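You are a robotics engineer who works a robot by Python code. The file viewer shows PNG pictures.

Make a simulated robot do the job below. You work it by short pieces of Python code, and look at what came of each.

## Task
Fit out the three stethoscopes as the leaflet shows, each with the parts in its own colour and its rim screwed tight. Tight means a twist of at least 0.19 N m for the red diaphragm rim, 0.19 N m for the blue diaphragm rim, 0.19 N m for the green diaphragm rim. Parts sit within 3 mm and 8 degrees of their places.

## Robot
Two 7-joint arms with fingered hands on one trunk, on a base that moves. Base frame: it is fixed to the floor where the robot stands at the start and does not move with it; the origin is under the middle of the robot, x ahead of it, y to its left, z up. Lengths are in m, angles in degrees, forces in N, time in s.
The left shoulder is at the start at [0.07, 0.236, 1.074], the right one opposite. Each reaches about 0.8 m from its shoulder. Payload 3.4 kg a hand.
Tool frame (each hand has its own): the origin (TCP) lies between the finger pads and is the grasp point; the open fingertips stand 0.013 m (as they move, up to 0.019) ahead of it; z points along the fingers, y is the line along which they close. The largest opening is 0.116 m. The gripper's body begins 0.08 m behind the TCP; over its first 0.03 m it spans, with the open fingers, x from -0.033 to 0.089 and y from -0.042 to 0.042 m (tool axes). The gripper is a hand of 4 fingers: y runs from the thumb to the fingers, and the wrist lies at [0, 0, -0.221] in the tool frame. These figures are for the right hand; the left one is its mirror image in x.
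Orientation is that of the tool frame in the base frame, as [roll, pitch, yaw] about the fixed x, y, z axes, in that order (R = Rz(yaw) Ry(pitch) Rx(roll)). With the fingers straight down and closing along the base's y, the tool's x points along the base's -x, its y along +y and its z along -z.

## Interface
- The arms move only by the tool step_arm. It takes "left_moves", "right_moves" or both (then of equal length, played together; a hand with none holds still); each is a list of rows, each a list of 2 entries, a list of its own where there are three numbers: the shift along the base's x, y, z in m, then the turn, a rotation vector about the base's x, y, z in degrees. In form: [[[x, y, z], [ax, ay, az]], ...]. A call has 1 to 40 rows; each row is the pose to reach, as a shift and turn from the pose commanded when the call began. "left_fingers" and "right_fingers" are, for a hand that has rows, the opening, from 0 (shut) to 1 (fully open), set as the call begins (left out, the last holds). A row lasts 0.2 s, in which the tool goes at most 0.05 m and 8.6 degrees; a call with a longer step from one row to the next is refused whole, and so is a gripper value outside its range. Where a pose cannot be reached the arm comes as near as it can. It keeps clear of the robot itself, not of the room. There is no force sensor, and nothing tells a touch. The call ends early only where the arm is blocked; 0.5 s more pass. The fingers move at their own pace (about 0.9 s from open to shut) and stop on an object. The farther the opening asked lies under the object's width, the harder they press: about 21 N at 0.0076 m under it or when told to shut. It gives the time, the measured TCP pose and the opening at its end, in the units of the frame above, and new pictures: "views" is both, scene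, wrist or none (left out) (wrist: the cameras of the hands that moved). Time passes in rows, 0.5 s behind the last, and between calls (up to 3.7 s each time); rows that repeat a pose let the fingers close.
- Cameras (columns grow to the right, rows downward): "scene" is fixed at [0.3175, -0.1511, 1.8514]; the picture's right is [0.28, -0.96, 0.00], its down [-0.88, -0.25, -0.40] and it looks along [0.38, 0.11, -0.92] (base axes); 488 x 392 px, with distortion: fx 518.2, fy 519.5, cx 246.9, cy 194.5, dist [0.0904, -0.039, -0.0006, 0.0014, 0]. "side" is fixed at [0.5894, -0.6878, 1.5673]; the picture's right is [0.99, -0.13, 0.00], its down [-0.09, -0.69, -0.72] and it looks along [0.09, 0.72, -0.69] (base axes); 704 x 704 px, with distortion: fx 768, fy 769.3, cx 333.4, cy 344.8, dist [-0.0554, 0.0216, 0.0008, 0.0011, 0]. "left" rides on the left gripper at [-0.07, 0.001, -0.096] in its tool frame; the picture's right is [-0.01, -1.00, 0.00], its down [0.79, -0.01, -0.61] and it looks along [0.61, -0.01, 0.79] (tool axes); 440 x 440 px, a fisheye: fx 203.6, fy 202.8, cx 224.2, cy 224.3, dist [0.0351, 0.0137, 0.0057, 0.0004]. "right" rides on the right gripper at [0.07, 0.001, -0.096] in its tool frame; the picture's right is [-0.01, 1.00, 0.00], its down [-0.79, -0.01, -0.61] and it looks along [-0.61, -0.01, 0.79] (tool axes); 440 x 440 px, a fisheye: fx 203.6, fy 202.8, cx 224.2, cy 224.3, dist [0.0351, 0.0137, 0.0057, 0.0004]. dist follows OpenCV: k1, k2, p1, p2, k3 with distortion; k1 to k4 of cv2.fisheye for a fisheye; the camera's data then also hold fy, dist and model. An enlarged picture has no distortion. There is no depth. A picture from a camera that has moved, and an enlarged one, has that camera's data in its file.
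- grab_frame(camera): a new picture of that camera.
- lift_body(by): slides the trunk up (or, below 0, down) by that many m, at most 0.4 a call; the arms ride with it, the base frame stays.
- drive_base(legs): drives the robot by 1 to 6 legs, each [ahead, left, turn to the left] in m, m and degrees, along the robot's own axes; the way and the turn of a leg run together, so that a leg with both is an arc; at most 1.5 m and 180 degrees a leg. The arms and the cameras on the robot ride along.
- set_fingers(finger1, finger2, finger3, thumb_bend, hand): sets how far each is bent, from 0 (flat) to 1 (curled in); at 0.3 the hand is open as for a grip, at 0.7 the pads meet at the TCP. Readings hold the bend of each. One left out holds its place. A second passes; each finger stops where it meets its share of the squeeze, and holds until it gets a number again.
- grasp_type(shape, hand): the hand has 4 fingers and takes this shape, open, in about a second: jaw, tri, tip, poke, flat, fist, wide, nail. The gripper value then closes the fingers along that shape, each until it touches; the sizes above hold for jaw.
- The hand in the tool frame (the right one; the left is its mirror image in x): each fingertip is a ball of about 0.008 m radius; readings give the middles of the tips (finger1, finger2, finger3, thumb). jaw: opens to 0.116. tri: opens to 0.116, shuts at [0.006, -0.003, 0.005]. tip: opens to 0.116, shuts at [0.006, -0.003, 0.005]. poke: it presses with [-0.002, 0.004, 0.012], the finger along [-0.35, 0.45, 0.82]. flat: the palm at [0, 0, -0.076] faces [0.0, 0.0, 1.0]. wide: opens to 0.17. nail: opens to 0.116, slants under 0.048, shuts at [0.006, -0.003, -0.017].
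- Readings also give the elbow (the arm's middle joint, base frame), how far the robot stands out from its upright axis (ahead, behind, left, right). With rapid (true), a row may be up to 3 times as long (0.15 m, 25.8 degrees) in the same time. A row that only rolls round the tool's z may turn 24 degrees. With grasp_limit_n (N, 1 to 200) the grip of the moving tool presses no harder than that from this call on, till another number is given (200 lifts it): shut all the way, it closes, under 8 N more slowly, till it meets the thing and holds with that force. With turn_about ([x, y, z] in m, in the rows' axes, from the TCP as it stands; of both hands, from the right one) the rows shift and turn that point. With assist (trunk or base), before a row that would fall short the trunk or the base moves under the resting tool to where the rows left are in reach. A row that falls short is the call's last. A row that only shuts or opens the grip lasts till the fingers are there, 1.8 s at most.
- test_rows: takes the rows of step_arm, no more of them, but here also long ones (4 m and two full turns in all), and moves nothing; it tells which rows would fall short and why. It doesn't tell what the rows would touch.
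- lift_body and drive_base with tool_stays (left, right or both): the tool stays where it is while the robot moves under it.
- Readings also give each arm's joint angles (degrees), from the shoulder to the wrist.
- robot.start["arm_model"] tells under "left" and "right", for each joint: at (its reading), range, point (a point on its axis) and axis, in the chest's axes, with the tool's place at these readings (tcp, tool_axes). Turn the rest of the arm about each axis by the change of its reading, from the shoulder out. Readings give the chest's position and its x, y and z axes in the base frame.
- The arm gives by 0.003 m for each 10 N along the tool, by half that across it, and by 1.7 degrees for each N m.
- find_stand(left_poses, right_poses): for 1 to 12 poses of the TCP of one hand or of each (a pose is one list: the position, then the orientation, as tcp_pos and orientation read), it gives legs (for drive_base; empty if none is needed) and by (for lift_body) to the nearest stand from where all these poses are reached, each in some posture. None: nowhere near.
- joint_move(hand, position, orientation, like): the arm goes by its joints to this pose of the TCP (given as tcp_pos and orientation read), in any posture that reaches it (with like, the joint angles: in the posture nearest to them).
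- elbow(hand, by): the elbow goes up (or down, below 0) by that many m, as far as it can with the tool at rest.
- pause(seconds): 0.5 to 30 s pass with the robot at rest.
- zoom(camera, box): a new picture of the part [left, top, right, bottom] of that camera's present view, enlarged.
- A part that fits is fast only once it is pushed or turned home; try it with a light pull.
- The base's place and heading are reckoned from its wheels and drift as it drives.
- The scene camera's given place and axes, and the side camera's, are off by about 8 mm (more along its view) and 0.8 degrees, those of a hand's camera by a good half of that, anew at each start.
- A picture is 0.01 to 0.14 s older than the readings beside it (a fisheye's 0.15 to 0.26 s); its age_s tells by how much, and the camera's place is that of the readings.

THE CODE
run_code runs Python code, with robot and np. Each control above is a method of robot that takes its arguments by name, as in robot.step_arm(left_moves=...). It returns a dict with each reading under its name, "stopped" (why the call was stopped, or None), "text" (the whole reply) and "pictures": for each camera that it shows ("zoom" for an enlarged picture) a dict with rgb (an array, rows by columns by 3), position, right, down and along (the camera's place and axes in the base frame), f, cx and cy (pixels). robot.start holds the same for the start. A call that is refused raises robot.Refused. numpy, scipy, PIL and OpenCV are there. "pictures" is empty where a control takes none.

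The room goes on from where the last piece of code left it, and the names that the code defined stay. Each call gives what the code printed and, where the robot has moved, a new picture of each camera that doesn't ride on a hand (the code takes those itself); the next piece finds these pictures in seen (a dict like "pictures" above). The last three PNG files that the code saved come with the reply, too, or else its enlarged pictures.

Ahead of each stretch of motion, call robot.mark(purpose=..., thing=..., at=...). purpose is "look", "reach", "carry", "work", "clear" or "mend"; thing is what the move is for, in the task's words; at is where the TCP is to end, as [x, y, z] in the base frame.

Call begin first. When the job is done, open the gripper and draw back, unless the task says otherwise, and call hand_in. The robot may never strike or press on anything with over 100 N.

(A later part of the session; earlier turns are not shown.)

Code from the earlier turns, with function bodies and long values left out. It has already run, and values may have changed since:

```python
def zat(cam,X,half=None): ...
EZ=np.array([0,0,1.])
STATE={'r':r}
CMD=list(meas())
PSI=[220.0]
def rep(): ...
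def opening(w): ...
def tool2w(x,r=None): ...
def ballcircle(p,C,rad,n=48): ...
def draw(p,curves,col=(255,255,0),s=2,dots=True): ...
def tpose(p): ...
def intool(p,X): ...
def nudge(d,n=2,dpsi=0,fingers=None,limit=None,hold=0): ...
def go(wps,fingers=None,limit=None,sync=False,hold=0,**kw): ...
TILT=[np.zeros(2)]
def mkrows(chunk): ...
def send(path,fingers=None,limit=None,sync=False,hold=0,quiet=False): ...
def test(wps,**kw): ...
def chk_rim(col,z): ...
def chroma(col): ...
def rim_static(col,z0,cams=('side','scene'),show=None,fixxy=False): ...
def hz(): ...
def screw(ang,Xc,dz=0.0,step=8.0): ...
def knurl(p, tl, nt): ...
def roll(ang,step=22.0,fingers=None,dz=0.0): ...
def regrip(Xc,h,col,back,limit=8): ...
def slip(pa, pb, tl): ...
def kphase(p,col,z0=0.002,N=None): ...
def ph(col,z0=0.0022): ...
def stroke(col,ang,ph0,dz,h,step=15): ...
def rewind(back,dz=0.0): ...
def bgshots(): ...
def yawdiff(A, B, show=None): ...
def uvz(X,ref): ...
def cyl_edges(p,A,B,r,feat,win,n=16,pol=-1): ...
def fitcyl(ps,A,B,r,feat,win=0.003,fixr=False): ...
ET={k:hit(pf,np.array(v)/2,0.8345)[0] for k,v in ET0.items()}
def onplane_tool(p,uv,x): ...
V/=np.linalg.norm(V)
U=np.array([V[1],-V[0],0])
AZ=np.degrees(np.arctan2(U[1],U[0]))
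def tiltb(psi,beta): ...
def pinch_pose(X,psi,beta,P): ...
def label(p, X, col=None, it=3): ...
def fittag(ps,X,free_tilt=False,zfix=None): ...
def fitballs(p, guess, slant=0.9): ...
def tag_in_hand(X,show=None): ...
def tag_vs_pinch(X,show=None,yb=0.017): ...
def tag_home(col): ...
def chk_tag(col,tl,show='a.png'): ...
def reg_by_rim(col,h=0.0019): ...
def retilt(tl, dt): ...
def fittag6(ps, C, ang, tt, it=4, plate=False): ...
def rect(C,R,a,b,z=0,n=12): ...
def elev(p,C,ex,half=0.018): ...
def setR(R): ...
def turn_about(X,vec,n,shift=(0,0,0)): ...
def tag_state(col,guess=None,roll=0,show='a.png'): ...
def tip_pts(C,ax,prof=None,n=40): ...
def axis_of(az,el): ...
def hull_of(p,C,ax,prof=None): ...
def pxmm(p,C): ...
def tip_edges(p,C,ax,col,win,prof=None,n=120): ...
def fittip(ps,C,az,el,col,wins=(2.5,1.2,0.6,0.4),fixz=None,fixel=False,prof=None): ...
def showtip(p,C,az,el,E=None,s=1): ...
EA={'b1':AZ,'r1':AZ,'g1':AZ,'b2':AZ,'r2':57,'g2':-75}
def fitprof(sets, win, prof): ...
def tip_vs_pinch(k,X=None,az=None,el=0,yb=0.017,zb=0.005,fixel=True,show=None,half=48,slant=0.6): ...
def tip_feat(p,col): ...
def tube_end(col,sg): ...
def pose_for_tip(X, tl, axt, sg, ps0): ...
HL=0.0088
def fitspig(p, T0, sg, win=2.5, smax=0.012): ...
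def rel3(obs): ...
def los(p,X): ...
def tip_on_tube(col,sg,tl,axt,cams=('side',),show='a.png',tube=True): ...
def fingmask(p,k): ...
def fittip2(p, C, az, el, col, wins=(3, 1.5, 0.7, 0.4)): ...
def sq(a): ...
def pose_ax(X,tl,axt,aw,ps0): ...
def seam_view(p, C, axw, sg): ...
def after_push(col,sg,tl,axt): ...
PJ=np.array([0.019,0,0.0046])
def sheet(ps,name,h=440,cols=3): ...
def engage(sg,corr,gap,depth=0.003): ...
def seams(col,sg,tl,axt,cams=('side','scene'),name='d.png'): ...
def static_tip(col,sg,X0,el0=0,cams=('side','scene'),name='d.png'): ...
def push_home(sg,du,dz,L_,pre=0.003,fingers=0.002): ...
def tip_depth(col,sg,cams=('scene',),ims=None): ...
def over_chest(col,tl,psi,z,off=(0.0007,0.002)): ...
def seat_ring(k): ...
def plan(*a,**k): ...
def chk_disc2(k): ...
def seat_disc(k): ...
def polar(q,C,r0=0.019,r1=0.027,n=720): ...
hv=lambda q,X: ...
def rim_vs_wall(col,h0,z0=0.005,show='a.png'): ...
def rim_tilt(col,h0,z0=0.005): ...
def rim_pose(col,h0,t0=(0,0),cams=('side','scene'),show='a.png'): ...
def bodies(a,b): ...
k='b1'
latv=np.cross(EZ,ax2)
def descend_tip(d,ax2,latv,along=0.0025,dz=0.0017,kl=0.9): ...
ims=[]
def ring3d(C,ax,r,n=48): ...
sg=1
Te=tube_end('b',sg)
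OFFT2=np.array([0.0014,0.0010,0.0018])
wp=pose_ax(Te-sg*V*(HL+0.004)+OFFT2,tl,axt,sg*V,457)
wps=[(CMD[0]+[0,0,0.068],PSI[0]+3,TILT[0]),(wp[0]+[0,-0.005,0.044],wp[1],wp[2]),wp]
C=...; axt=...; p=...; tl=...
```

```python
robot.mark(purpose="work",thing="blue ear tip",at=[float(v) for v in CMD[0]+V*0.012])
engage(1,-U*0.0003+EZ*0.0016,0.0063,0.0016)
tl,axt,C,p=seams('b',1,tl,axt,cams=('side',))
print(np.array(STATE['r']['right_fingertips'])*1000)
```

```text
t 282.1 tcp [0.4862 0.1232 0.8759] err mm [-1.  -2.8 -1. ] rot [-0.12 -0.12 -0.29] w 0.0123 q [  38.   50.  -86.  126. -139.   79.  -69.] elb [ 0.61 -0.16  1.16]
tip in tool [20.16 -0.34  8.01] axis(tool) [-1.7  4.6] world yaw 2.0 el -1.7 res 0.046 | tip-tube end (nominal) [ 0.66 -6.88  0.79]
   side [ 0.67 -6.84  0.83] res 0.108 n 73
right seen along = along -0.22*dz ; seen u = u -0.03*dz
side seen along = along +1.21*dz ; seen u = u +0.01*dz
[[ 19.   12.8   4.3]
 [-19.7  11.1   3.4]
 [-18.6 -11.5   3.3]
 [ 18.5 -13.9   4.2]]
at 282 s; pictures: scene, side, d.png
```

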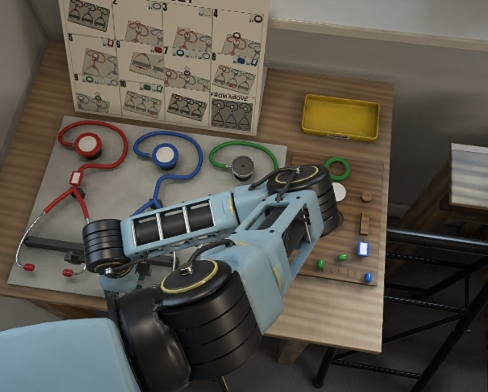

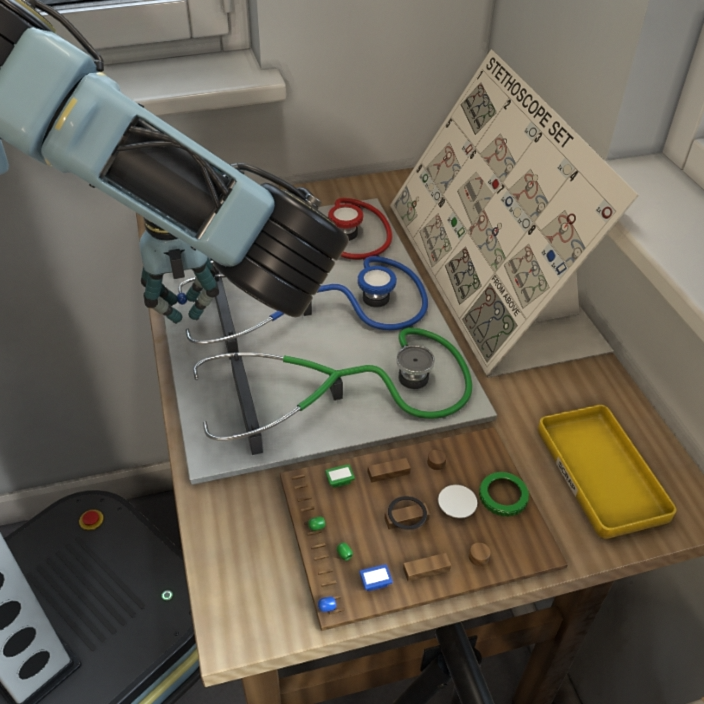

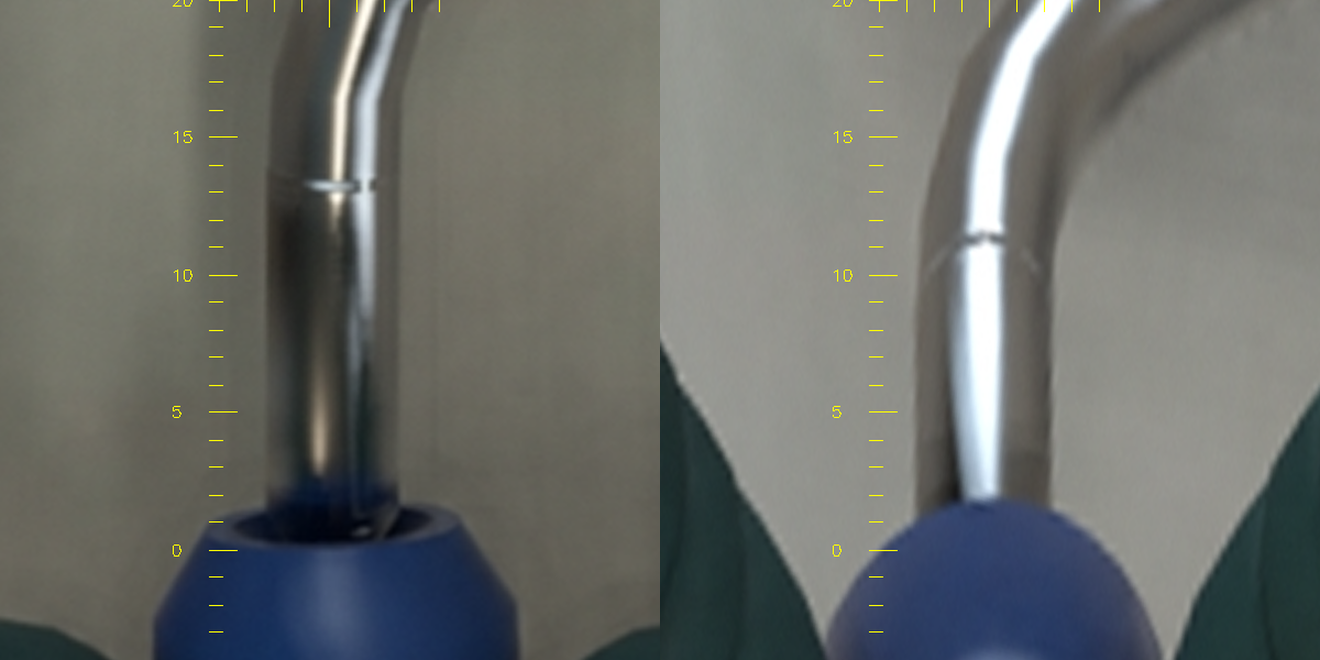

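```python
def mouth_el(p,C,az,col,els=np.arange(-24,14.1,2)):
    # pitch of the held tip from the near edge of its end face
    g=p['rgb'].astype(float).mean(2);out=[]
    for el0 in els:
        C_,az_,el_,e,E=fittip([p],C,az,el0,col,wins=(1,0.4),fixel=True);ax=axis_of(az_,el_);out.append((el0,C_,az_,e))
    return out
pr=zat('right',C+V*0.004,26);ims=[]
for el0 in (2,-2,-6,-10):
    C_,az_,el_,e,E=fittip([pr],C,AZ+90,el0,'b',wins=(1.5,0.8,0.4),fixel=True);ax=axis_of(az_,el_)
    print(el0,(intool(pr,C_)*1000).round(2),round(az_-AZ-90,1),round(e,3),uvz(C_,Te).round(2))
    ims.append(draw(pr,[ring3d(C_+ax*HL,ax,0.00464)],s=1))
qs=zat('side',C,14)
for el0 in (2,-2,-6,-10):
    C_,_,_,e,E=fittip2(qs,C,AZ+90,el0,'b');ax=axis_of(AZ+90,el0);print(el0,uvz(C_,Te).round(2),round(e,3))
    ims.append(draw(qs,[ring3d(C_-ax*HL,ax,0.0013,16),ring3d(C_+ax*HL,ax,0.00464)],s=1))
sheet(ims,'a.png',490,4)
```

```text
2 [20.29 -0.32  7.73] 2.1 0.059 [ 0.67 -6.76  1.08]
-2 [20.17 -0.33  8.04] 2.1 0.039 [ 0.67 -6.87  0.76]
-6 [20.06 -0.34  8.29] 2.3 0.034 [ 0.66 -6.96  0.51]
-10 [20.06 -0.34  8.37] 2.3 0.024 [ 0.66 -6.95  0.43]
2 [ 0.77 -6.73  0.97] 0.048
-2 [ 0.81 -6.87  0.81] 0.084
-6 [ 0.46 -7.05  0.58] 0.068
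-10 [ 0.48 -7.01  0.63] 0.057
at 282 s; pictures: a.png
```

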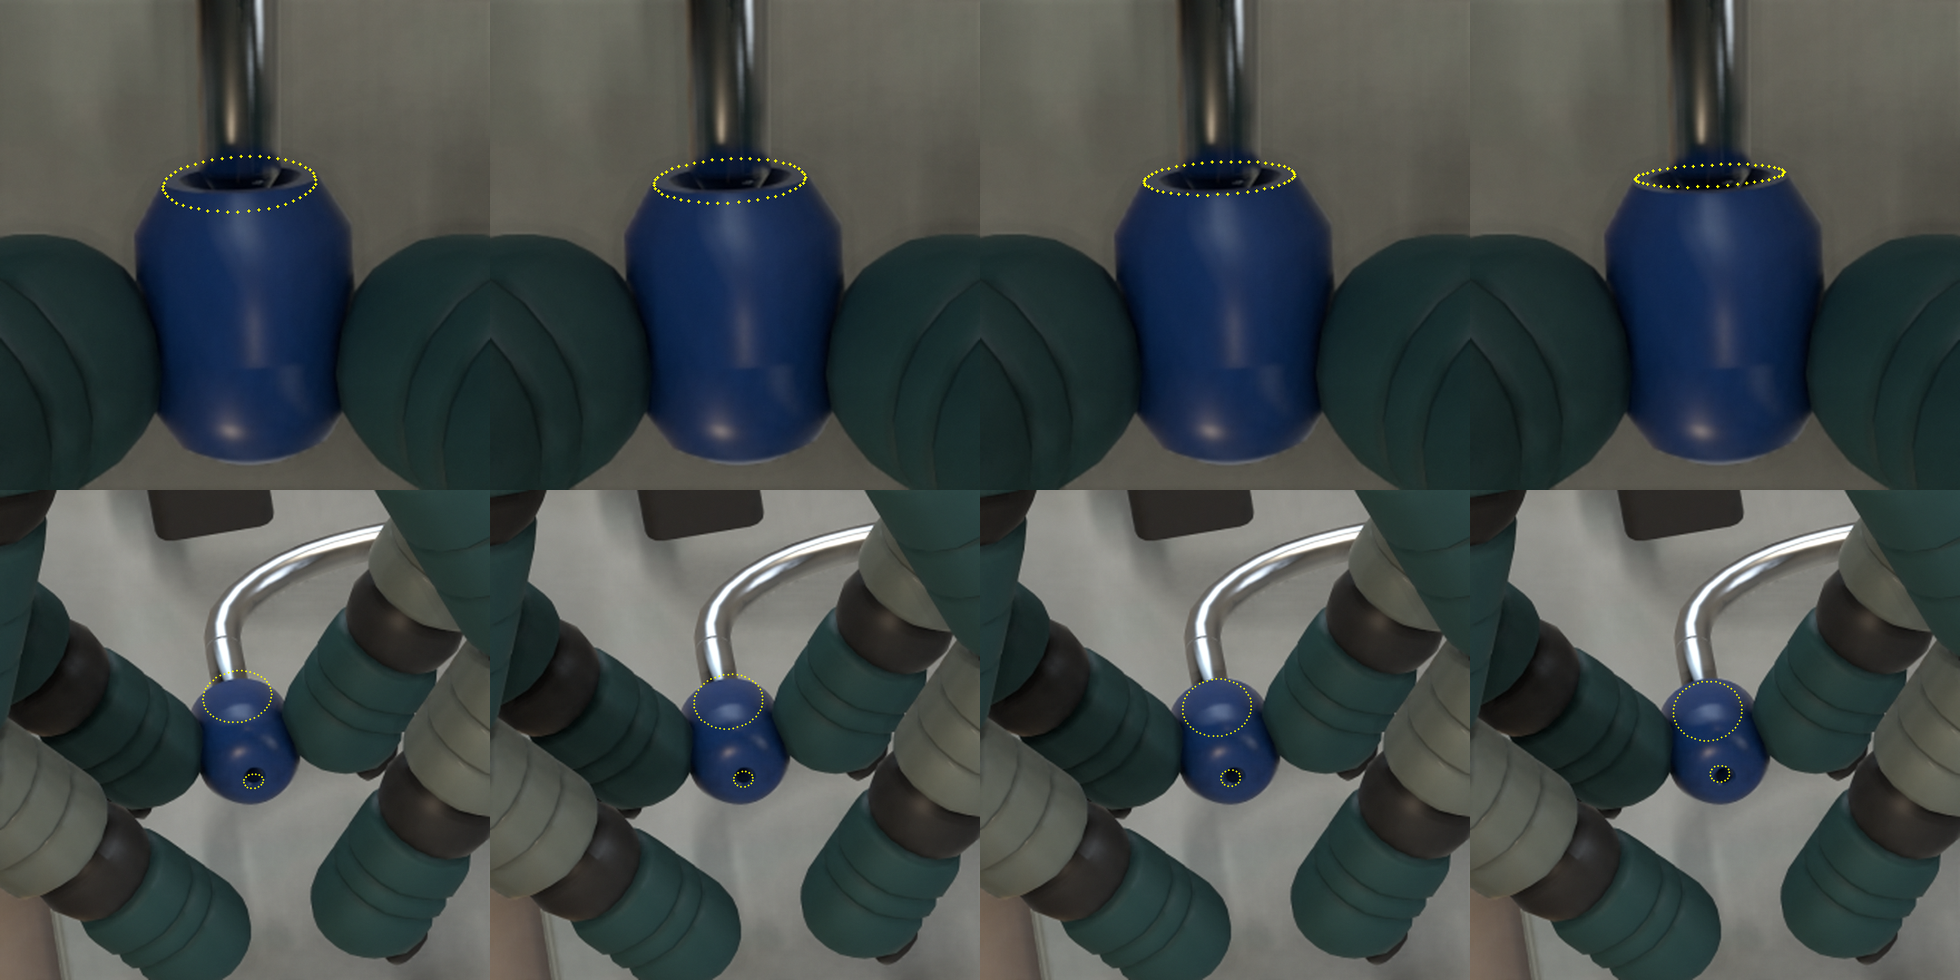

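```python
p0=CMD[0].copy();dzz=-EZ*0.0011-U*0.0002
send([(p0+dzz*0.8+V*0.0003,PSI[0]),(p0+dzz+V*0.002,PSI[0]),(p0+dzz+V*0.0042,PSI[0])],limit=8,quiet=True)
send([(p0+dzz+V*0.0044,PSI[0])],limit=2)
axt=CMD[1].T@V
tl,axt,C,p=seams('b',1,tl,axt,cams=('side',))
print(np.array(STATE['r']['right_fingertips'])*1000)
sheet([zat('right',C+V*0.004,30),zat('side',C,14)],'a.png',700,2)
```

```text
t 284.2 tcp [0.485  0.129  0.8741] err mm [-1.5 -1.4 -1.7] rot [-0.11 -0.22 -0.39] w 0.0101 q [  38.   49.  -85.  125. -139.   79.  -69.] elb [ 0.61 -0.16  1.16]
tip in tool [18.29  0.24  8.56] axis(tool) [-0.7  6.2] world yaw 0.9 el -3.4 res 0.036 | tip-tube end (nominal) [-0.48 -4.75  0.94]
   side [ 0.22 -5.05  0.57] res 0.076 n 74
right seen along = along -0.24*dz ; seen u = u -0.02*dz
side seen along = along +1.22*dz ; seen u = u +0.01*dz
[[ 18.7  13.2   4.4]
 [-18.8  10.1   2.8]
 [-19.5  -8.9   3.5]
 [ 17.6 -12.7   4.3]]
at 284 s; pictures: scene, side, d.png, a.png
```

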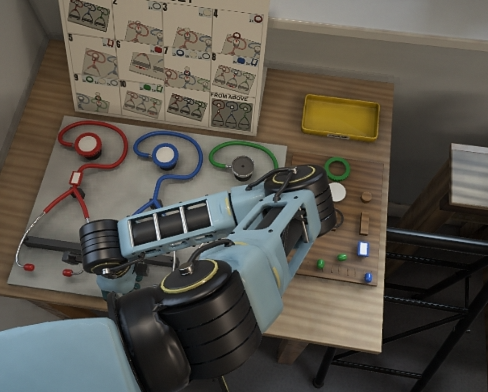

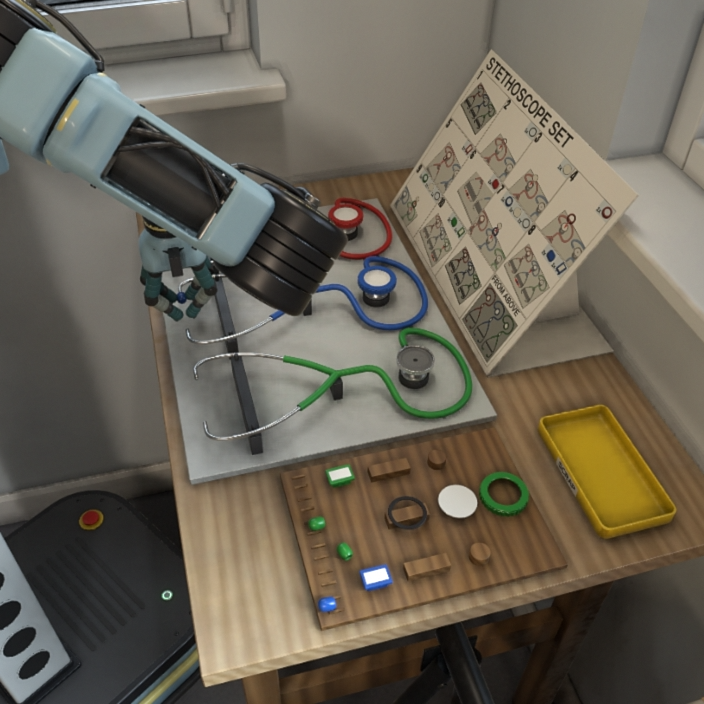

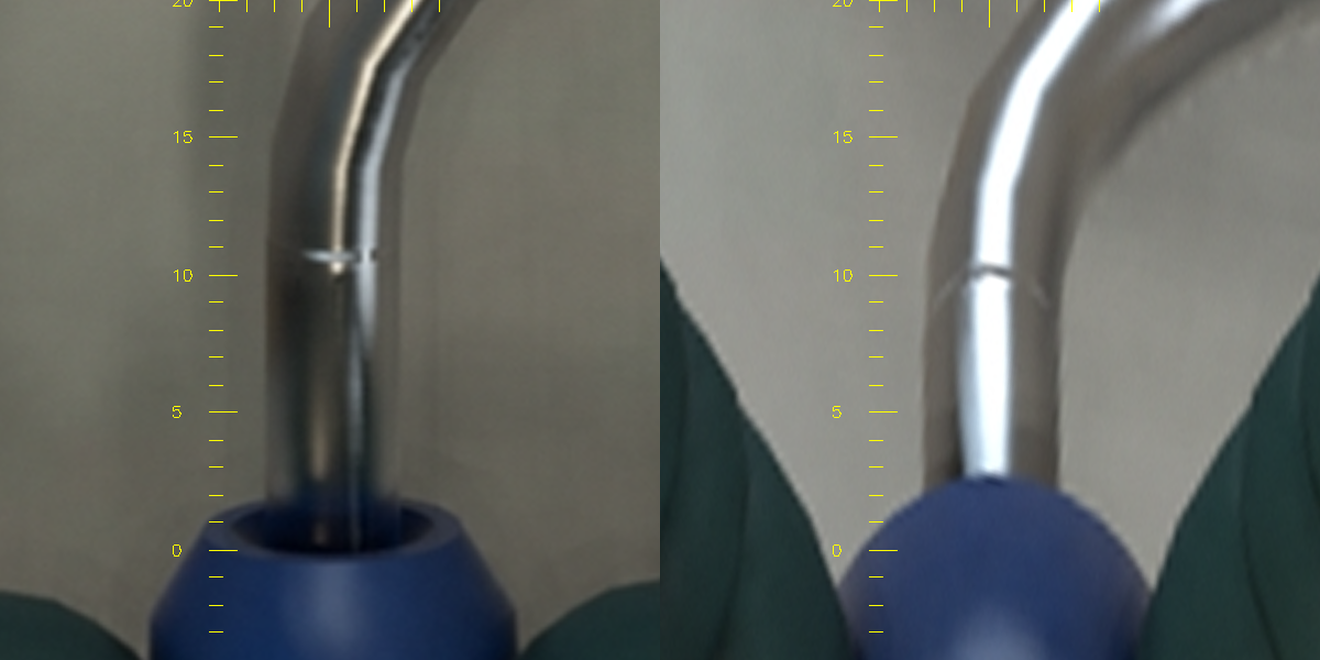

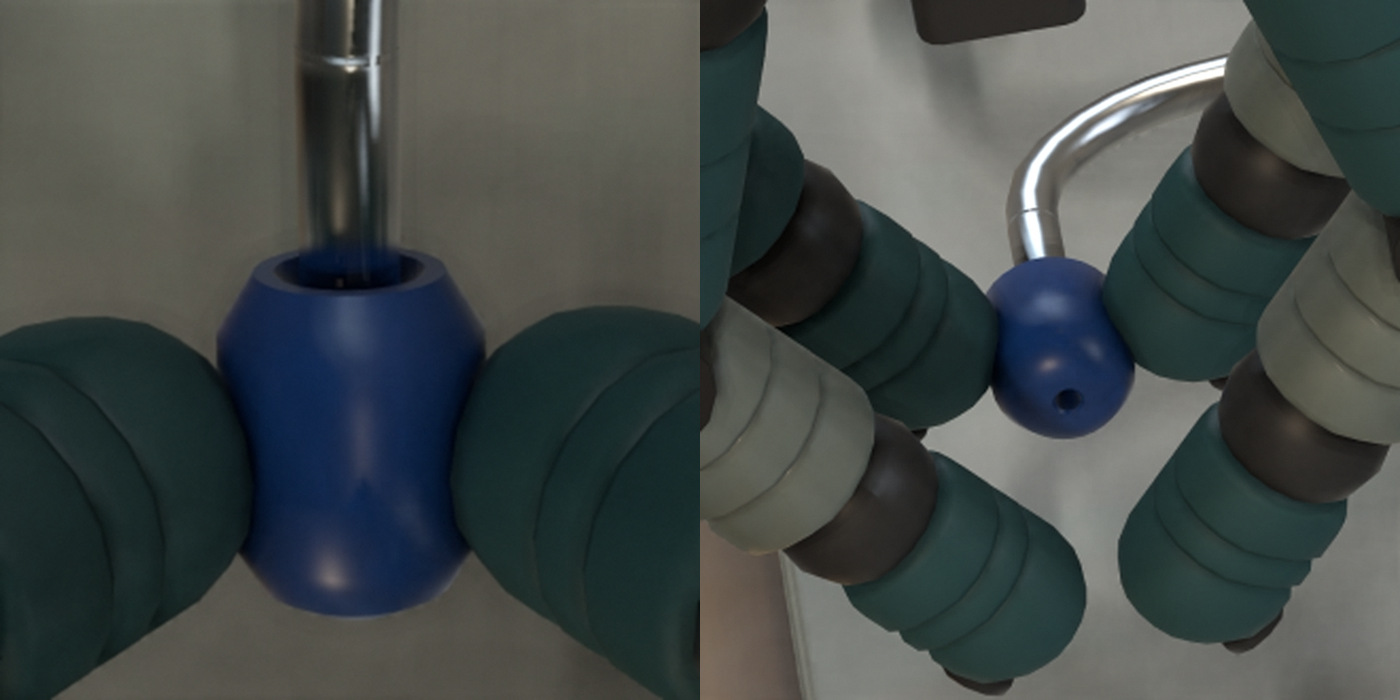

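```python
p0=CMD[0].copy();dv=-V*0.0195-EZ*0.0032
send([(p0,PSI[0]),(p0+dv*0.35,PSI[0]),(p0+dv*0.93,PSI[0]),(p0+dv,PSI[0])],fingers=opening(0.018),limit=10)
def behind(col,sg,depth=0.003,show='a.png',cams=('side',)):
    Te=tube_end(col,sg);X0=Te+sg*V*(depth-HL)
    p=zat('right',X0-sg*V*0.008,55);t,R=tpose(p)
    C,az,el,e,E=fittip([p],X0,AZ+90*sg,0,col,wins=(3,1.5,0.7,0.4),fixel=True)
    Bc=fitballs(p,[[0.019,0.017,0.0046],[0.019,-0.017,0.0046]],0.6);B=t+R@Bc.mean(0)
    print('hand cam: tip',uvz(C,Te).round(2),'yaw %.1f res %.3f'%((az-AZ-90*sg+180)%360-180,e),'tip - pinch',uvz(C,B).round(2),'balls',(Bc*1000).round(1).tolist())
    ims=[showtip(p,C,az,el,E[0],2)]
    for cam in cams:
        q=zat(cam,X0-sg*V*0.008,{'side':24,'scene':18}[cam]);Cq,_,_,e,E=fittip2(q,C,az,0,col);print(cam,'tip',uvz(Cq,Te).round(2),'res %.3f n %d'%(e,len(E)))
        sh=Cq-C;ims.append(draw(q,[ballcircle(q,t+R@b+sh,0.0078,40)[0] for b in Bc]+[ring3d(Cq,sg*V,0.007,24)],s=1))
    sheet(ims,show,880 if len(ims)<3 else 660,len(ims));return C-B
dB=behind('b',1)
```

```text
t 285.9 tcp [0.4869 0.1082 0.8717] err mm [-2.1 -2.8 -0.9] rot [-0.02 -0.1  -0.29] w 0.0167 q [  37.   53.  -86.  127. -141.   77.  -69.] elb [ 0.61 -0.17  1.17]
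hand cam: tip [-0.01 -8.72 -0.51] yaw 0.5 res 0.023 tip - pinch [ 0.65 14.89 -1.16] balls [[19.0, 16.8, 4.6], [19.0, -16.7, 3.6]]
side tip [ 0.18 -6.83  1.76] res 0.085 n 120
at 286 s; pictures: scene, side, a.png
```

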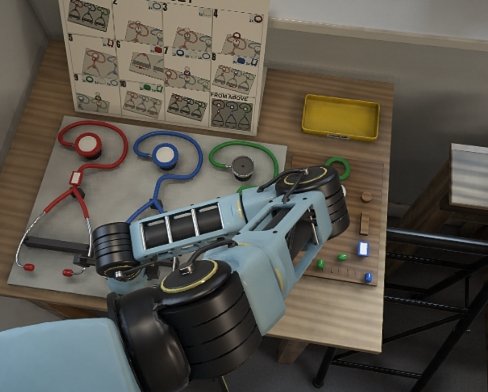

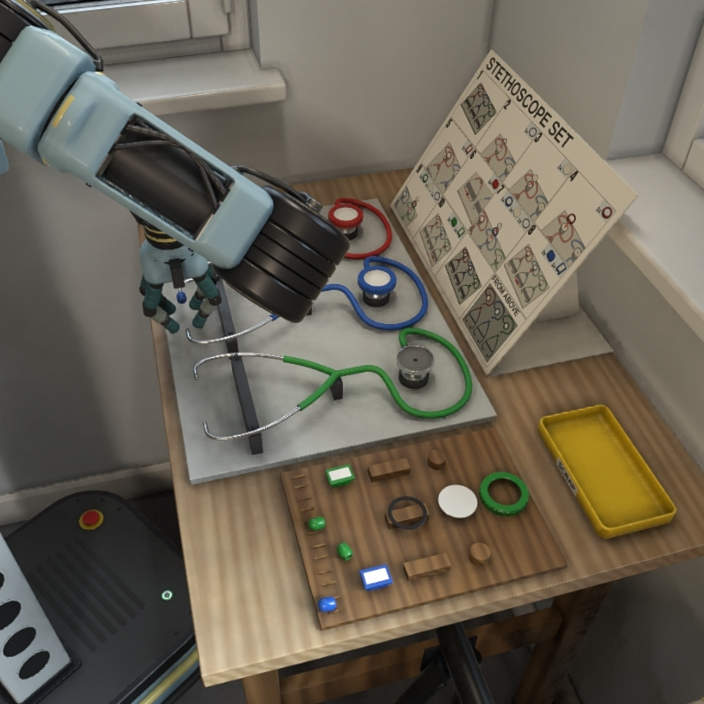

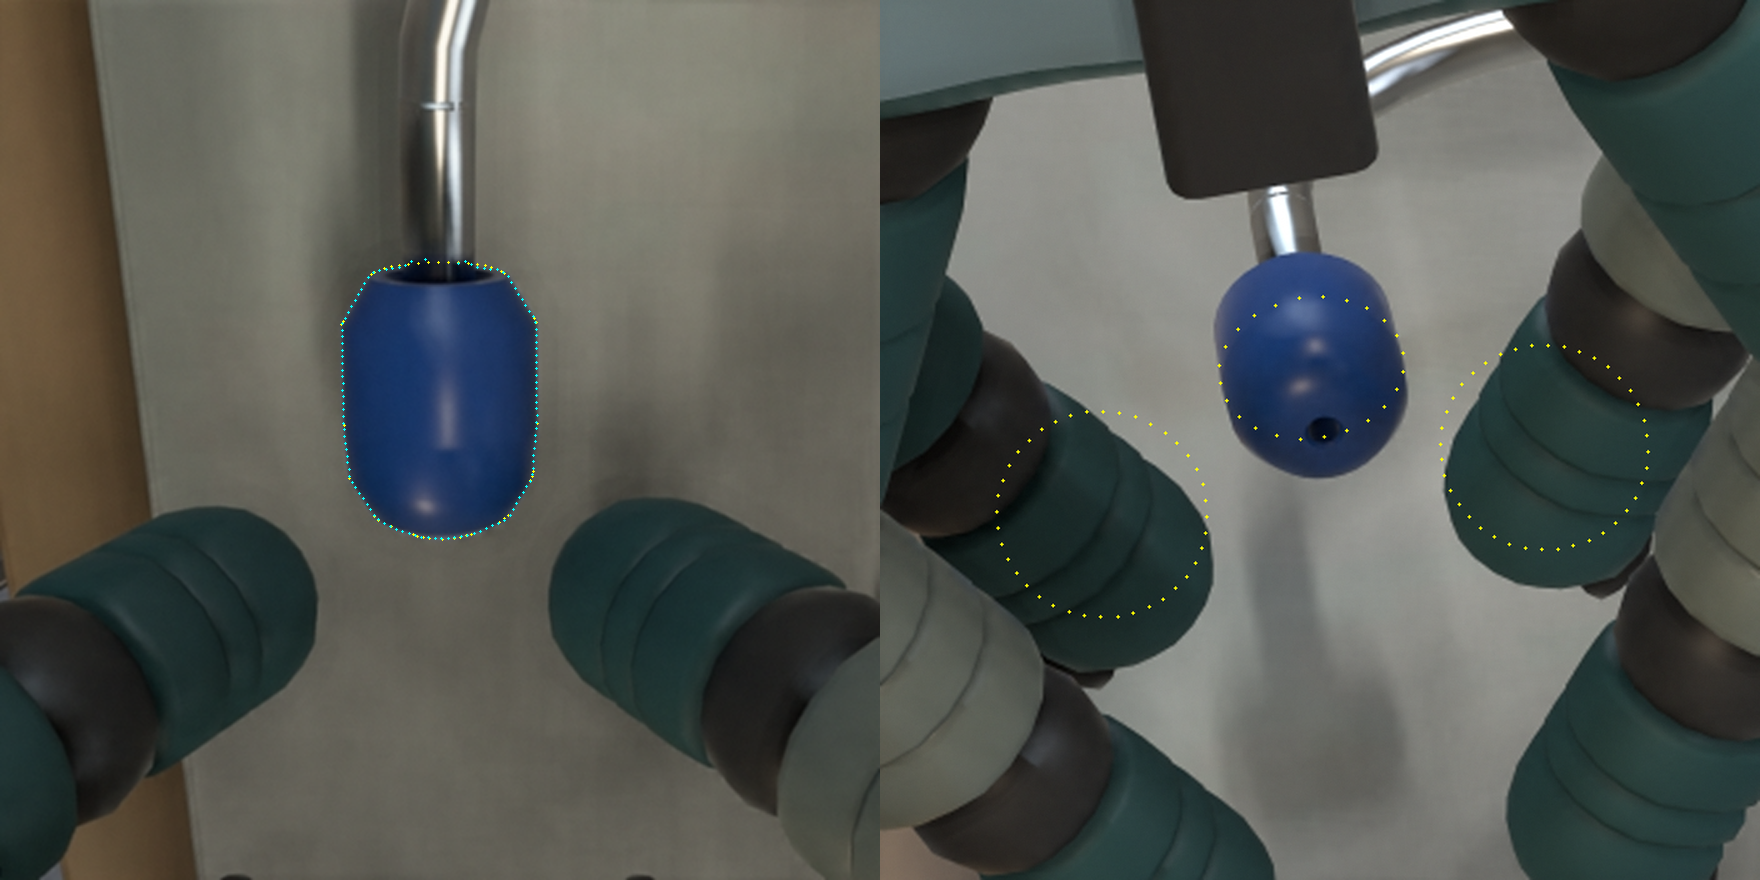

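```python
dB=behind('b',1)
```

```text
hand cam: tip [ 0.   -8.69 -0.47] yaw 0.5 res 0.021 tip - pinch [ 0.66 14.92 -1.13] balls [[19.0, 16.8, 4.6], [19.0, -16.7, 3.6]]
side tip [ 0.17 -6.84  1.77] res 0.083 n 120
at 286 s; pictures: a.png
```

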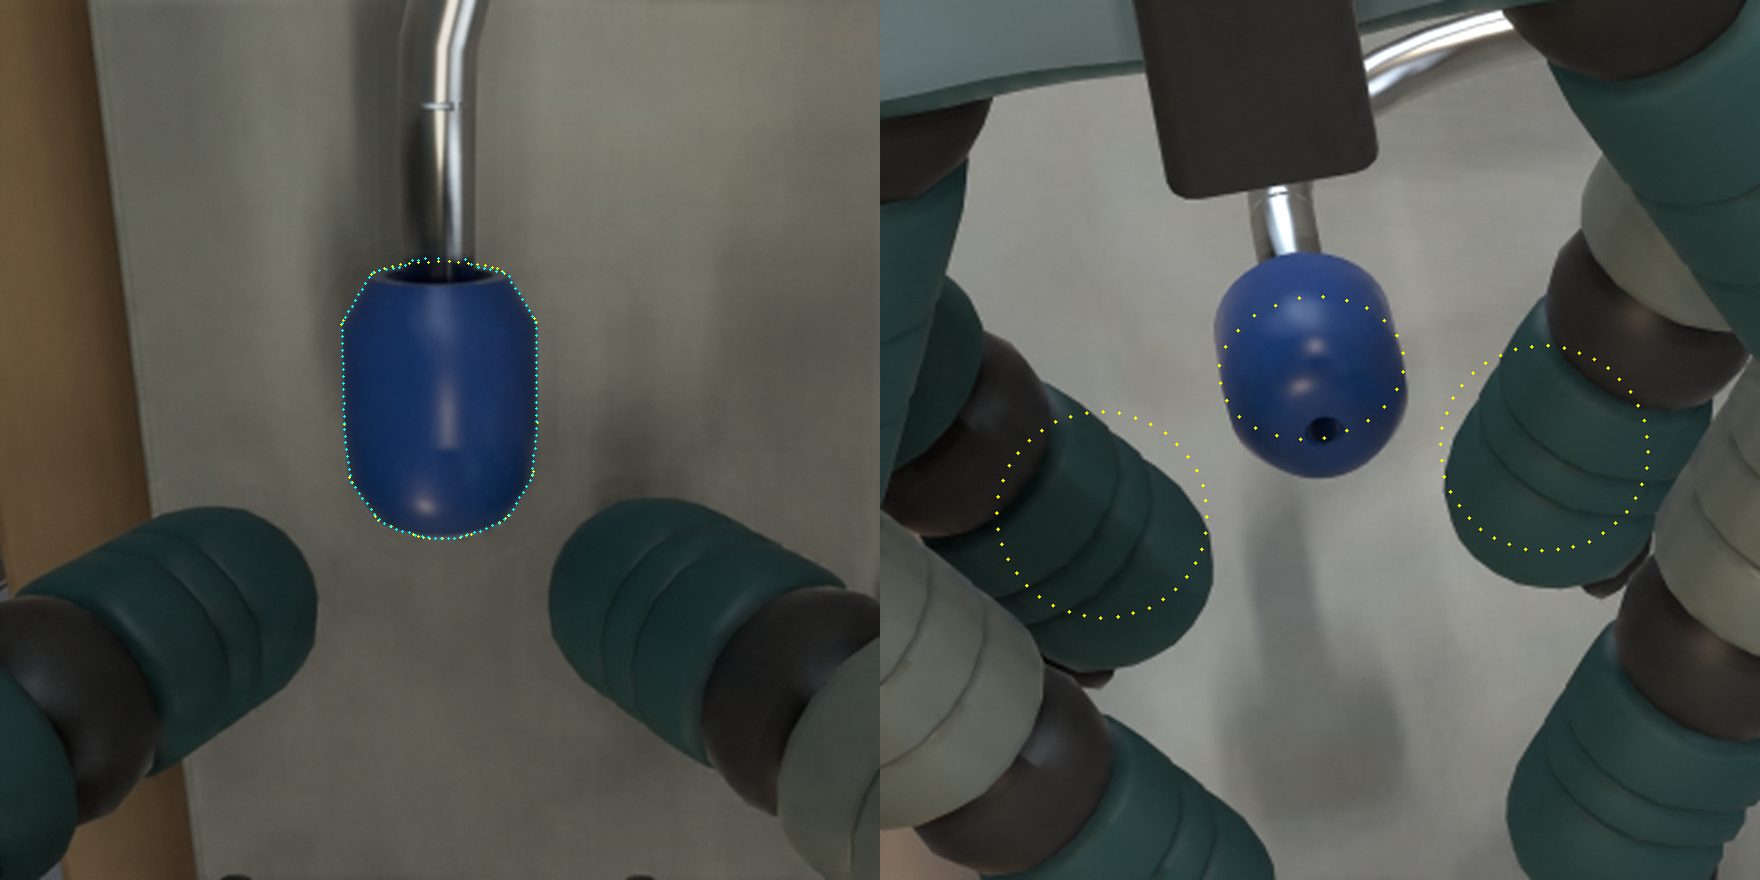

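```python
push_home(1,0.0006,0.0005,0.0145,pre=0.002)
axt=CMD[1].T@V;tl=PJ+axt*0.013
tl,axt,C,p=seams('b',1,tl,axt,cams=('side',))
print('tip - pinch',uvz(C,tool2w(PJ)[0]).round(1),np.array(STATE['r']['right_fingertips'])*1000)
```

```text
t 288.6 tcp [0.487  0.1211 0.8716] err mm [-0.7 -4.4 -1.5] rot [-0.43 -0.06 -0.38] w 0.0 q [  38.   50.  -86.  125. -140.   78.  -69.] elb [ 0.61 -0.16  1.16]
tip in tool [31.79 -0.31  5.66] axis(tool) [-1.   4.4] world yaw 1.1 el -1.8 res 0.021 | tip-tube end (nominal) [ 0.43  2.54 -1.04]
   side [ 0.18  2.77 -0.76] res 0.027 n 44
right seen along = along -0.12*dz ; seen u = u -0.03*dz
side seen along = along +1.22*dz ; seen u = u +0.01*dz
tip - pinch [-0.3 14.  -0.9] [[ 18.8   8.6   5.7]
 [-19.    7.    4.6]
 [-19.1  -3.7   4.4]
 [ 18.4   0.7   1.8]]
at 289 s; pictures: scene, side, d.png
```

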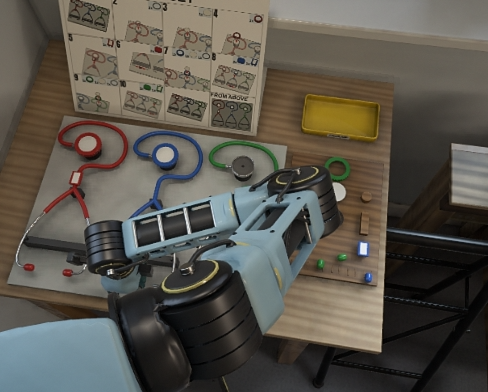

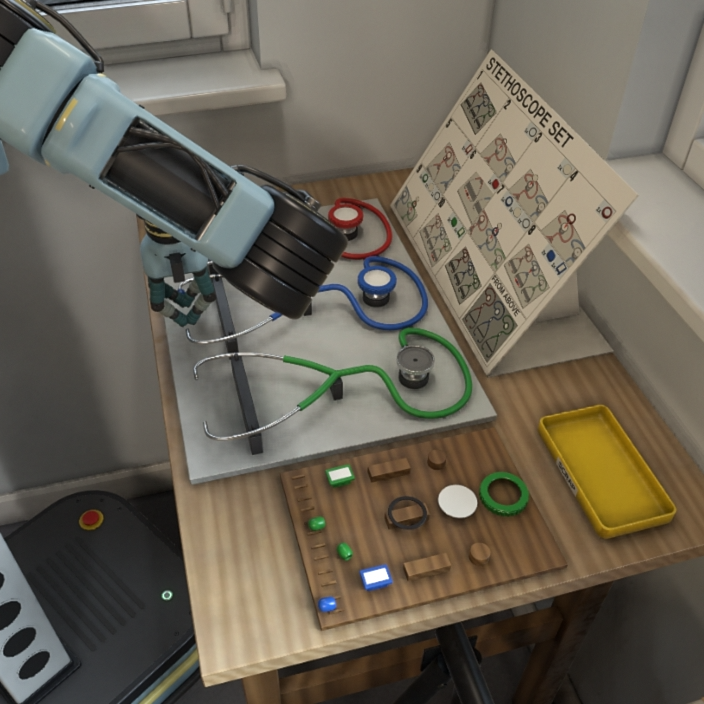

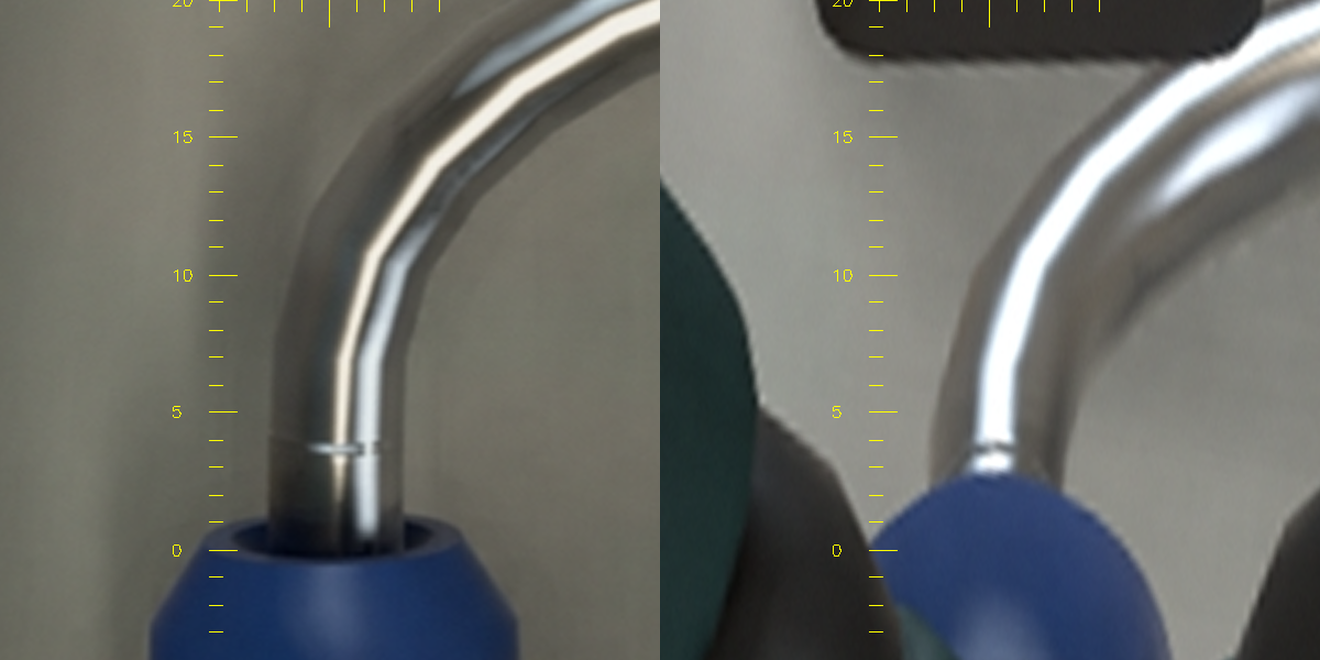

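```python
nudge(V*0.0018,1,hold=1)
tl,axt,C,p=seams('b',1,tl,axt,cams=('side',))
print('tip - pinch',uvz(C,tool2w(PJ)[0]).round(1),np.array(STATE['r']['right_fingertips'])*1000)
```

```text
t 289.2 tcp [0.4871 0.1224 0.872 ] err mm [-0.4 -4.9 -1.1] rot [-0.43 -0.06 -0.38] w 0.0 q [  38.   49.  -86.  125. -140.   78.  -69.] elb [ 0.61 -0.16  1.16]
tip in tool [31.43 -0.67  5.47] axis(tool) [-2.1  7.1] world yaw 2.2 el -4.4 res 0.020 | tip-tube end (nominal) [ 0.14  2.14 -1.69]
   side [ 0.22  2.93 -0.74] res 0.039 n 43
right seen along = along -0.13*dz ; seen u = u -0.03*dz
side seen along = along +1.22*dz ; seen u = u +0.01*dz
tip - pinch [-0.9 12.3 -2. ] [[ 18.3   7.7   7.5]
 [-19.    7.    4.6]
 [-19.1  -3.7   4.4]
 [ 17.4   0.1   2. ]]
at 289 s; pictures: scene, side, d.png
```

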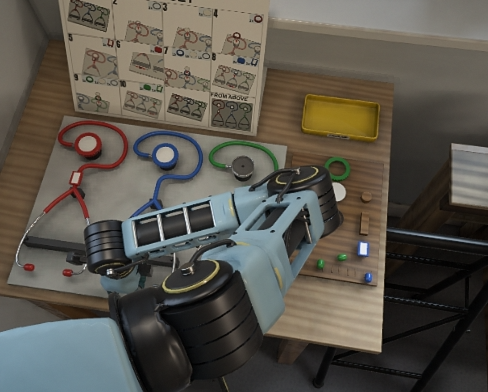

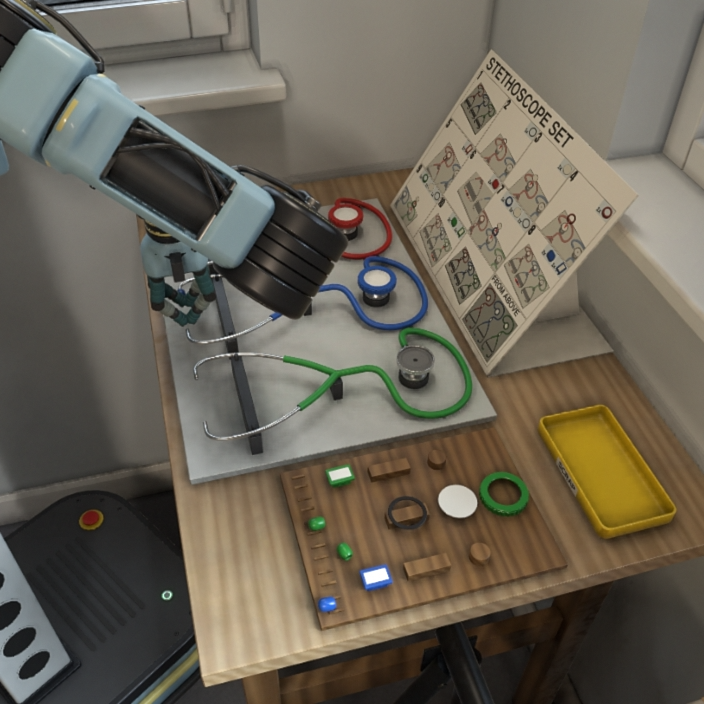

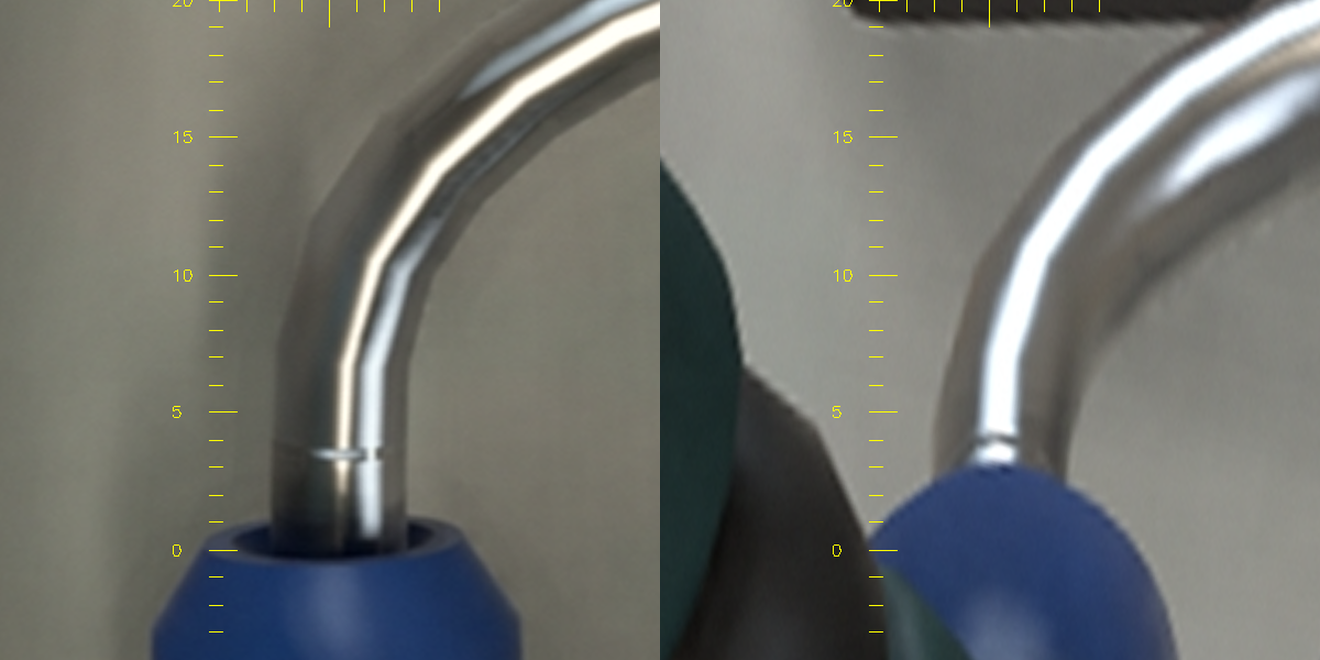

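```python
def leave_tip(sg):
    p0=CMD[0].copy();b=-sg*V
    return [(p0+b*0.004,PSI[0],TILT[0].copy()),(p0+b*0.008+EZ*0.003,PSI[0],TILT[0].copy()),(p0+b*0.010+EZ*0.016,PSI[0],TILT[0].copy())]
k='b2';ax2=axis_of(EA[k],0);latv=np.cross(EZ,ax2)
OFFK=np.array([0.0014,0.0012,0.0008])
wh=pinch_pose(ET[k]-ax2*0.0025+OFFK+EZ*0.013,EA[k]+360,0,PJ);print(wh)
lv=leave_tip(1)
rest=plan([(lv[-1][0]+[0.01,-0.005,0.032],PSI[0]-4,TILT[0]*0.5),(np.array([0.585,-0.07,0.92]),410),(wh[0]+[0,0.01,0.06],wh[1]+3),wh],lv[-1][0],PSI[0],vend=0.007,blend=0.05)
print(len(rest),[np.round(f[0],3).tolist() for f in rest])
t=robot.test_rows(right_moves=mkrows(lv+rest))['text'].split('\n')[0];print(t)
if t.startswith('every row'):
    robot.mark(purpose="clear",thing="blue ear tip",at=[float(v) for v in lv[-1][0]])
    send(lv+rest[:1],quiet=True)
    robot.mark(purpose="reach",thing="second blue ear tip",at=[float(v) for v in wh[0]-EZ*0.011])
    send(rest[1:],fingers=opening(0.018),limit=5)
    d,C,az,el,p=tip_vs_pinch(k,yb=0.017,half=60);print('along %.2f lateral %.2f'%(d@ax2*1000,d@latv*1000),np.array(STATE['r']['right_fingertips'])*1000)
    sheet([showtip(p,C,az,el,None,2),zat('side',ET[k]+EZ*0.01,45)],'a.png',880,2)
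```

```text
(array([ 0.6095, -0.3195,  0.8537]), 364.0, array([ 0., -0.]))
18 [[0.493, 0.115, 0.903], [0.504, 0.1, 0.919], [0.519, 0.069, 0.921], [0.534, 0.037, 0.921], [0.549, 0.006, 0.92], [0.564, -0.026, 0.92], [0.578, -0.058, 0.92], [0.587, -0.095, 0.919], [0.592, -0.137, 0.918], [0.596, -0.18, 0.917], [0.601, -0.222, 0.916], [0.605, -0.261, 0.915], [0.608, -0.294, 0.911], [0.609, -0.312, 0.893], [0.609, -0.316, 0.873], [0.609, -0.318, 0.86], [0.609, -0.319, 0.854], [0.609, -0.319, 0.854]]
every row is in reach
t 294.7 tcp [ 0.6099 -0.3229  0.8528] err mm [ 0.4 -3.4 -0.9] rot [ 0.11 -0.09  0.1 ] w 0.0186 q [  26.  109. -107.  105.  -78.   11.  -72.] elb [ 0.54 -0.32  1.37]
balls [[19.0, 17.0, 4.5], [19.0, -16.8, 5.4]] tip [ 0.6315 -0.3211  0.8323] az 3.8 el -0.0 | tip-pinch world [  2.75   0.76 -14.14] tool [ 2.77 -0.54 14.14] axis(tool) [0.2 0.1] res 0.040
along 2.80 lateral 0.57 [[ 18.9  17.1   4.7]
 [-18.9  16.5   3.6]
 [-19.4 -17.3   4. ]
 [ 19.3 -17.2   5.1]]
at 295 s; pictures: scene, side, a.png
```

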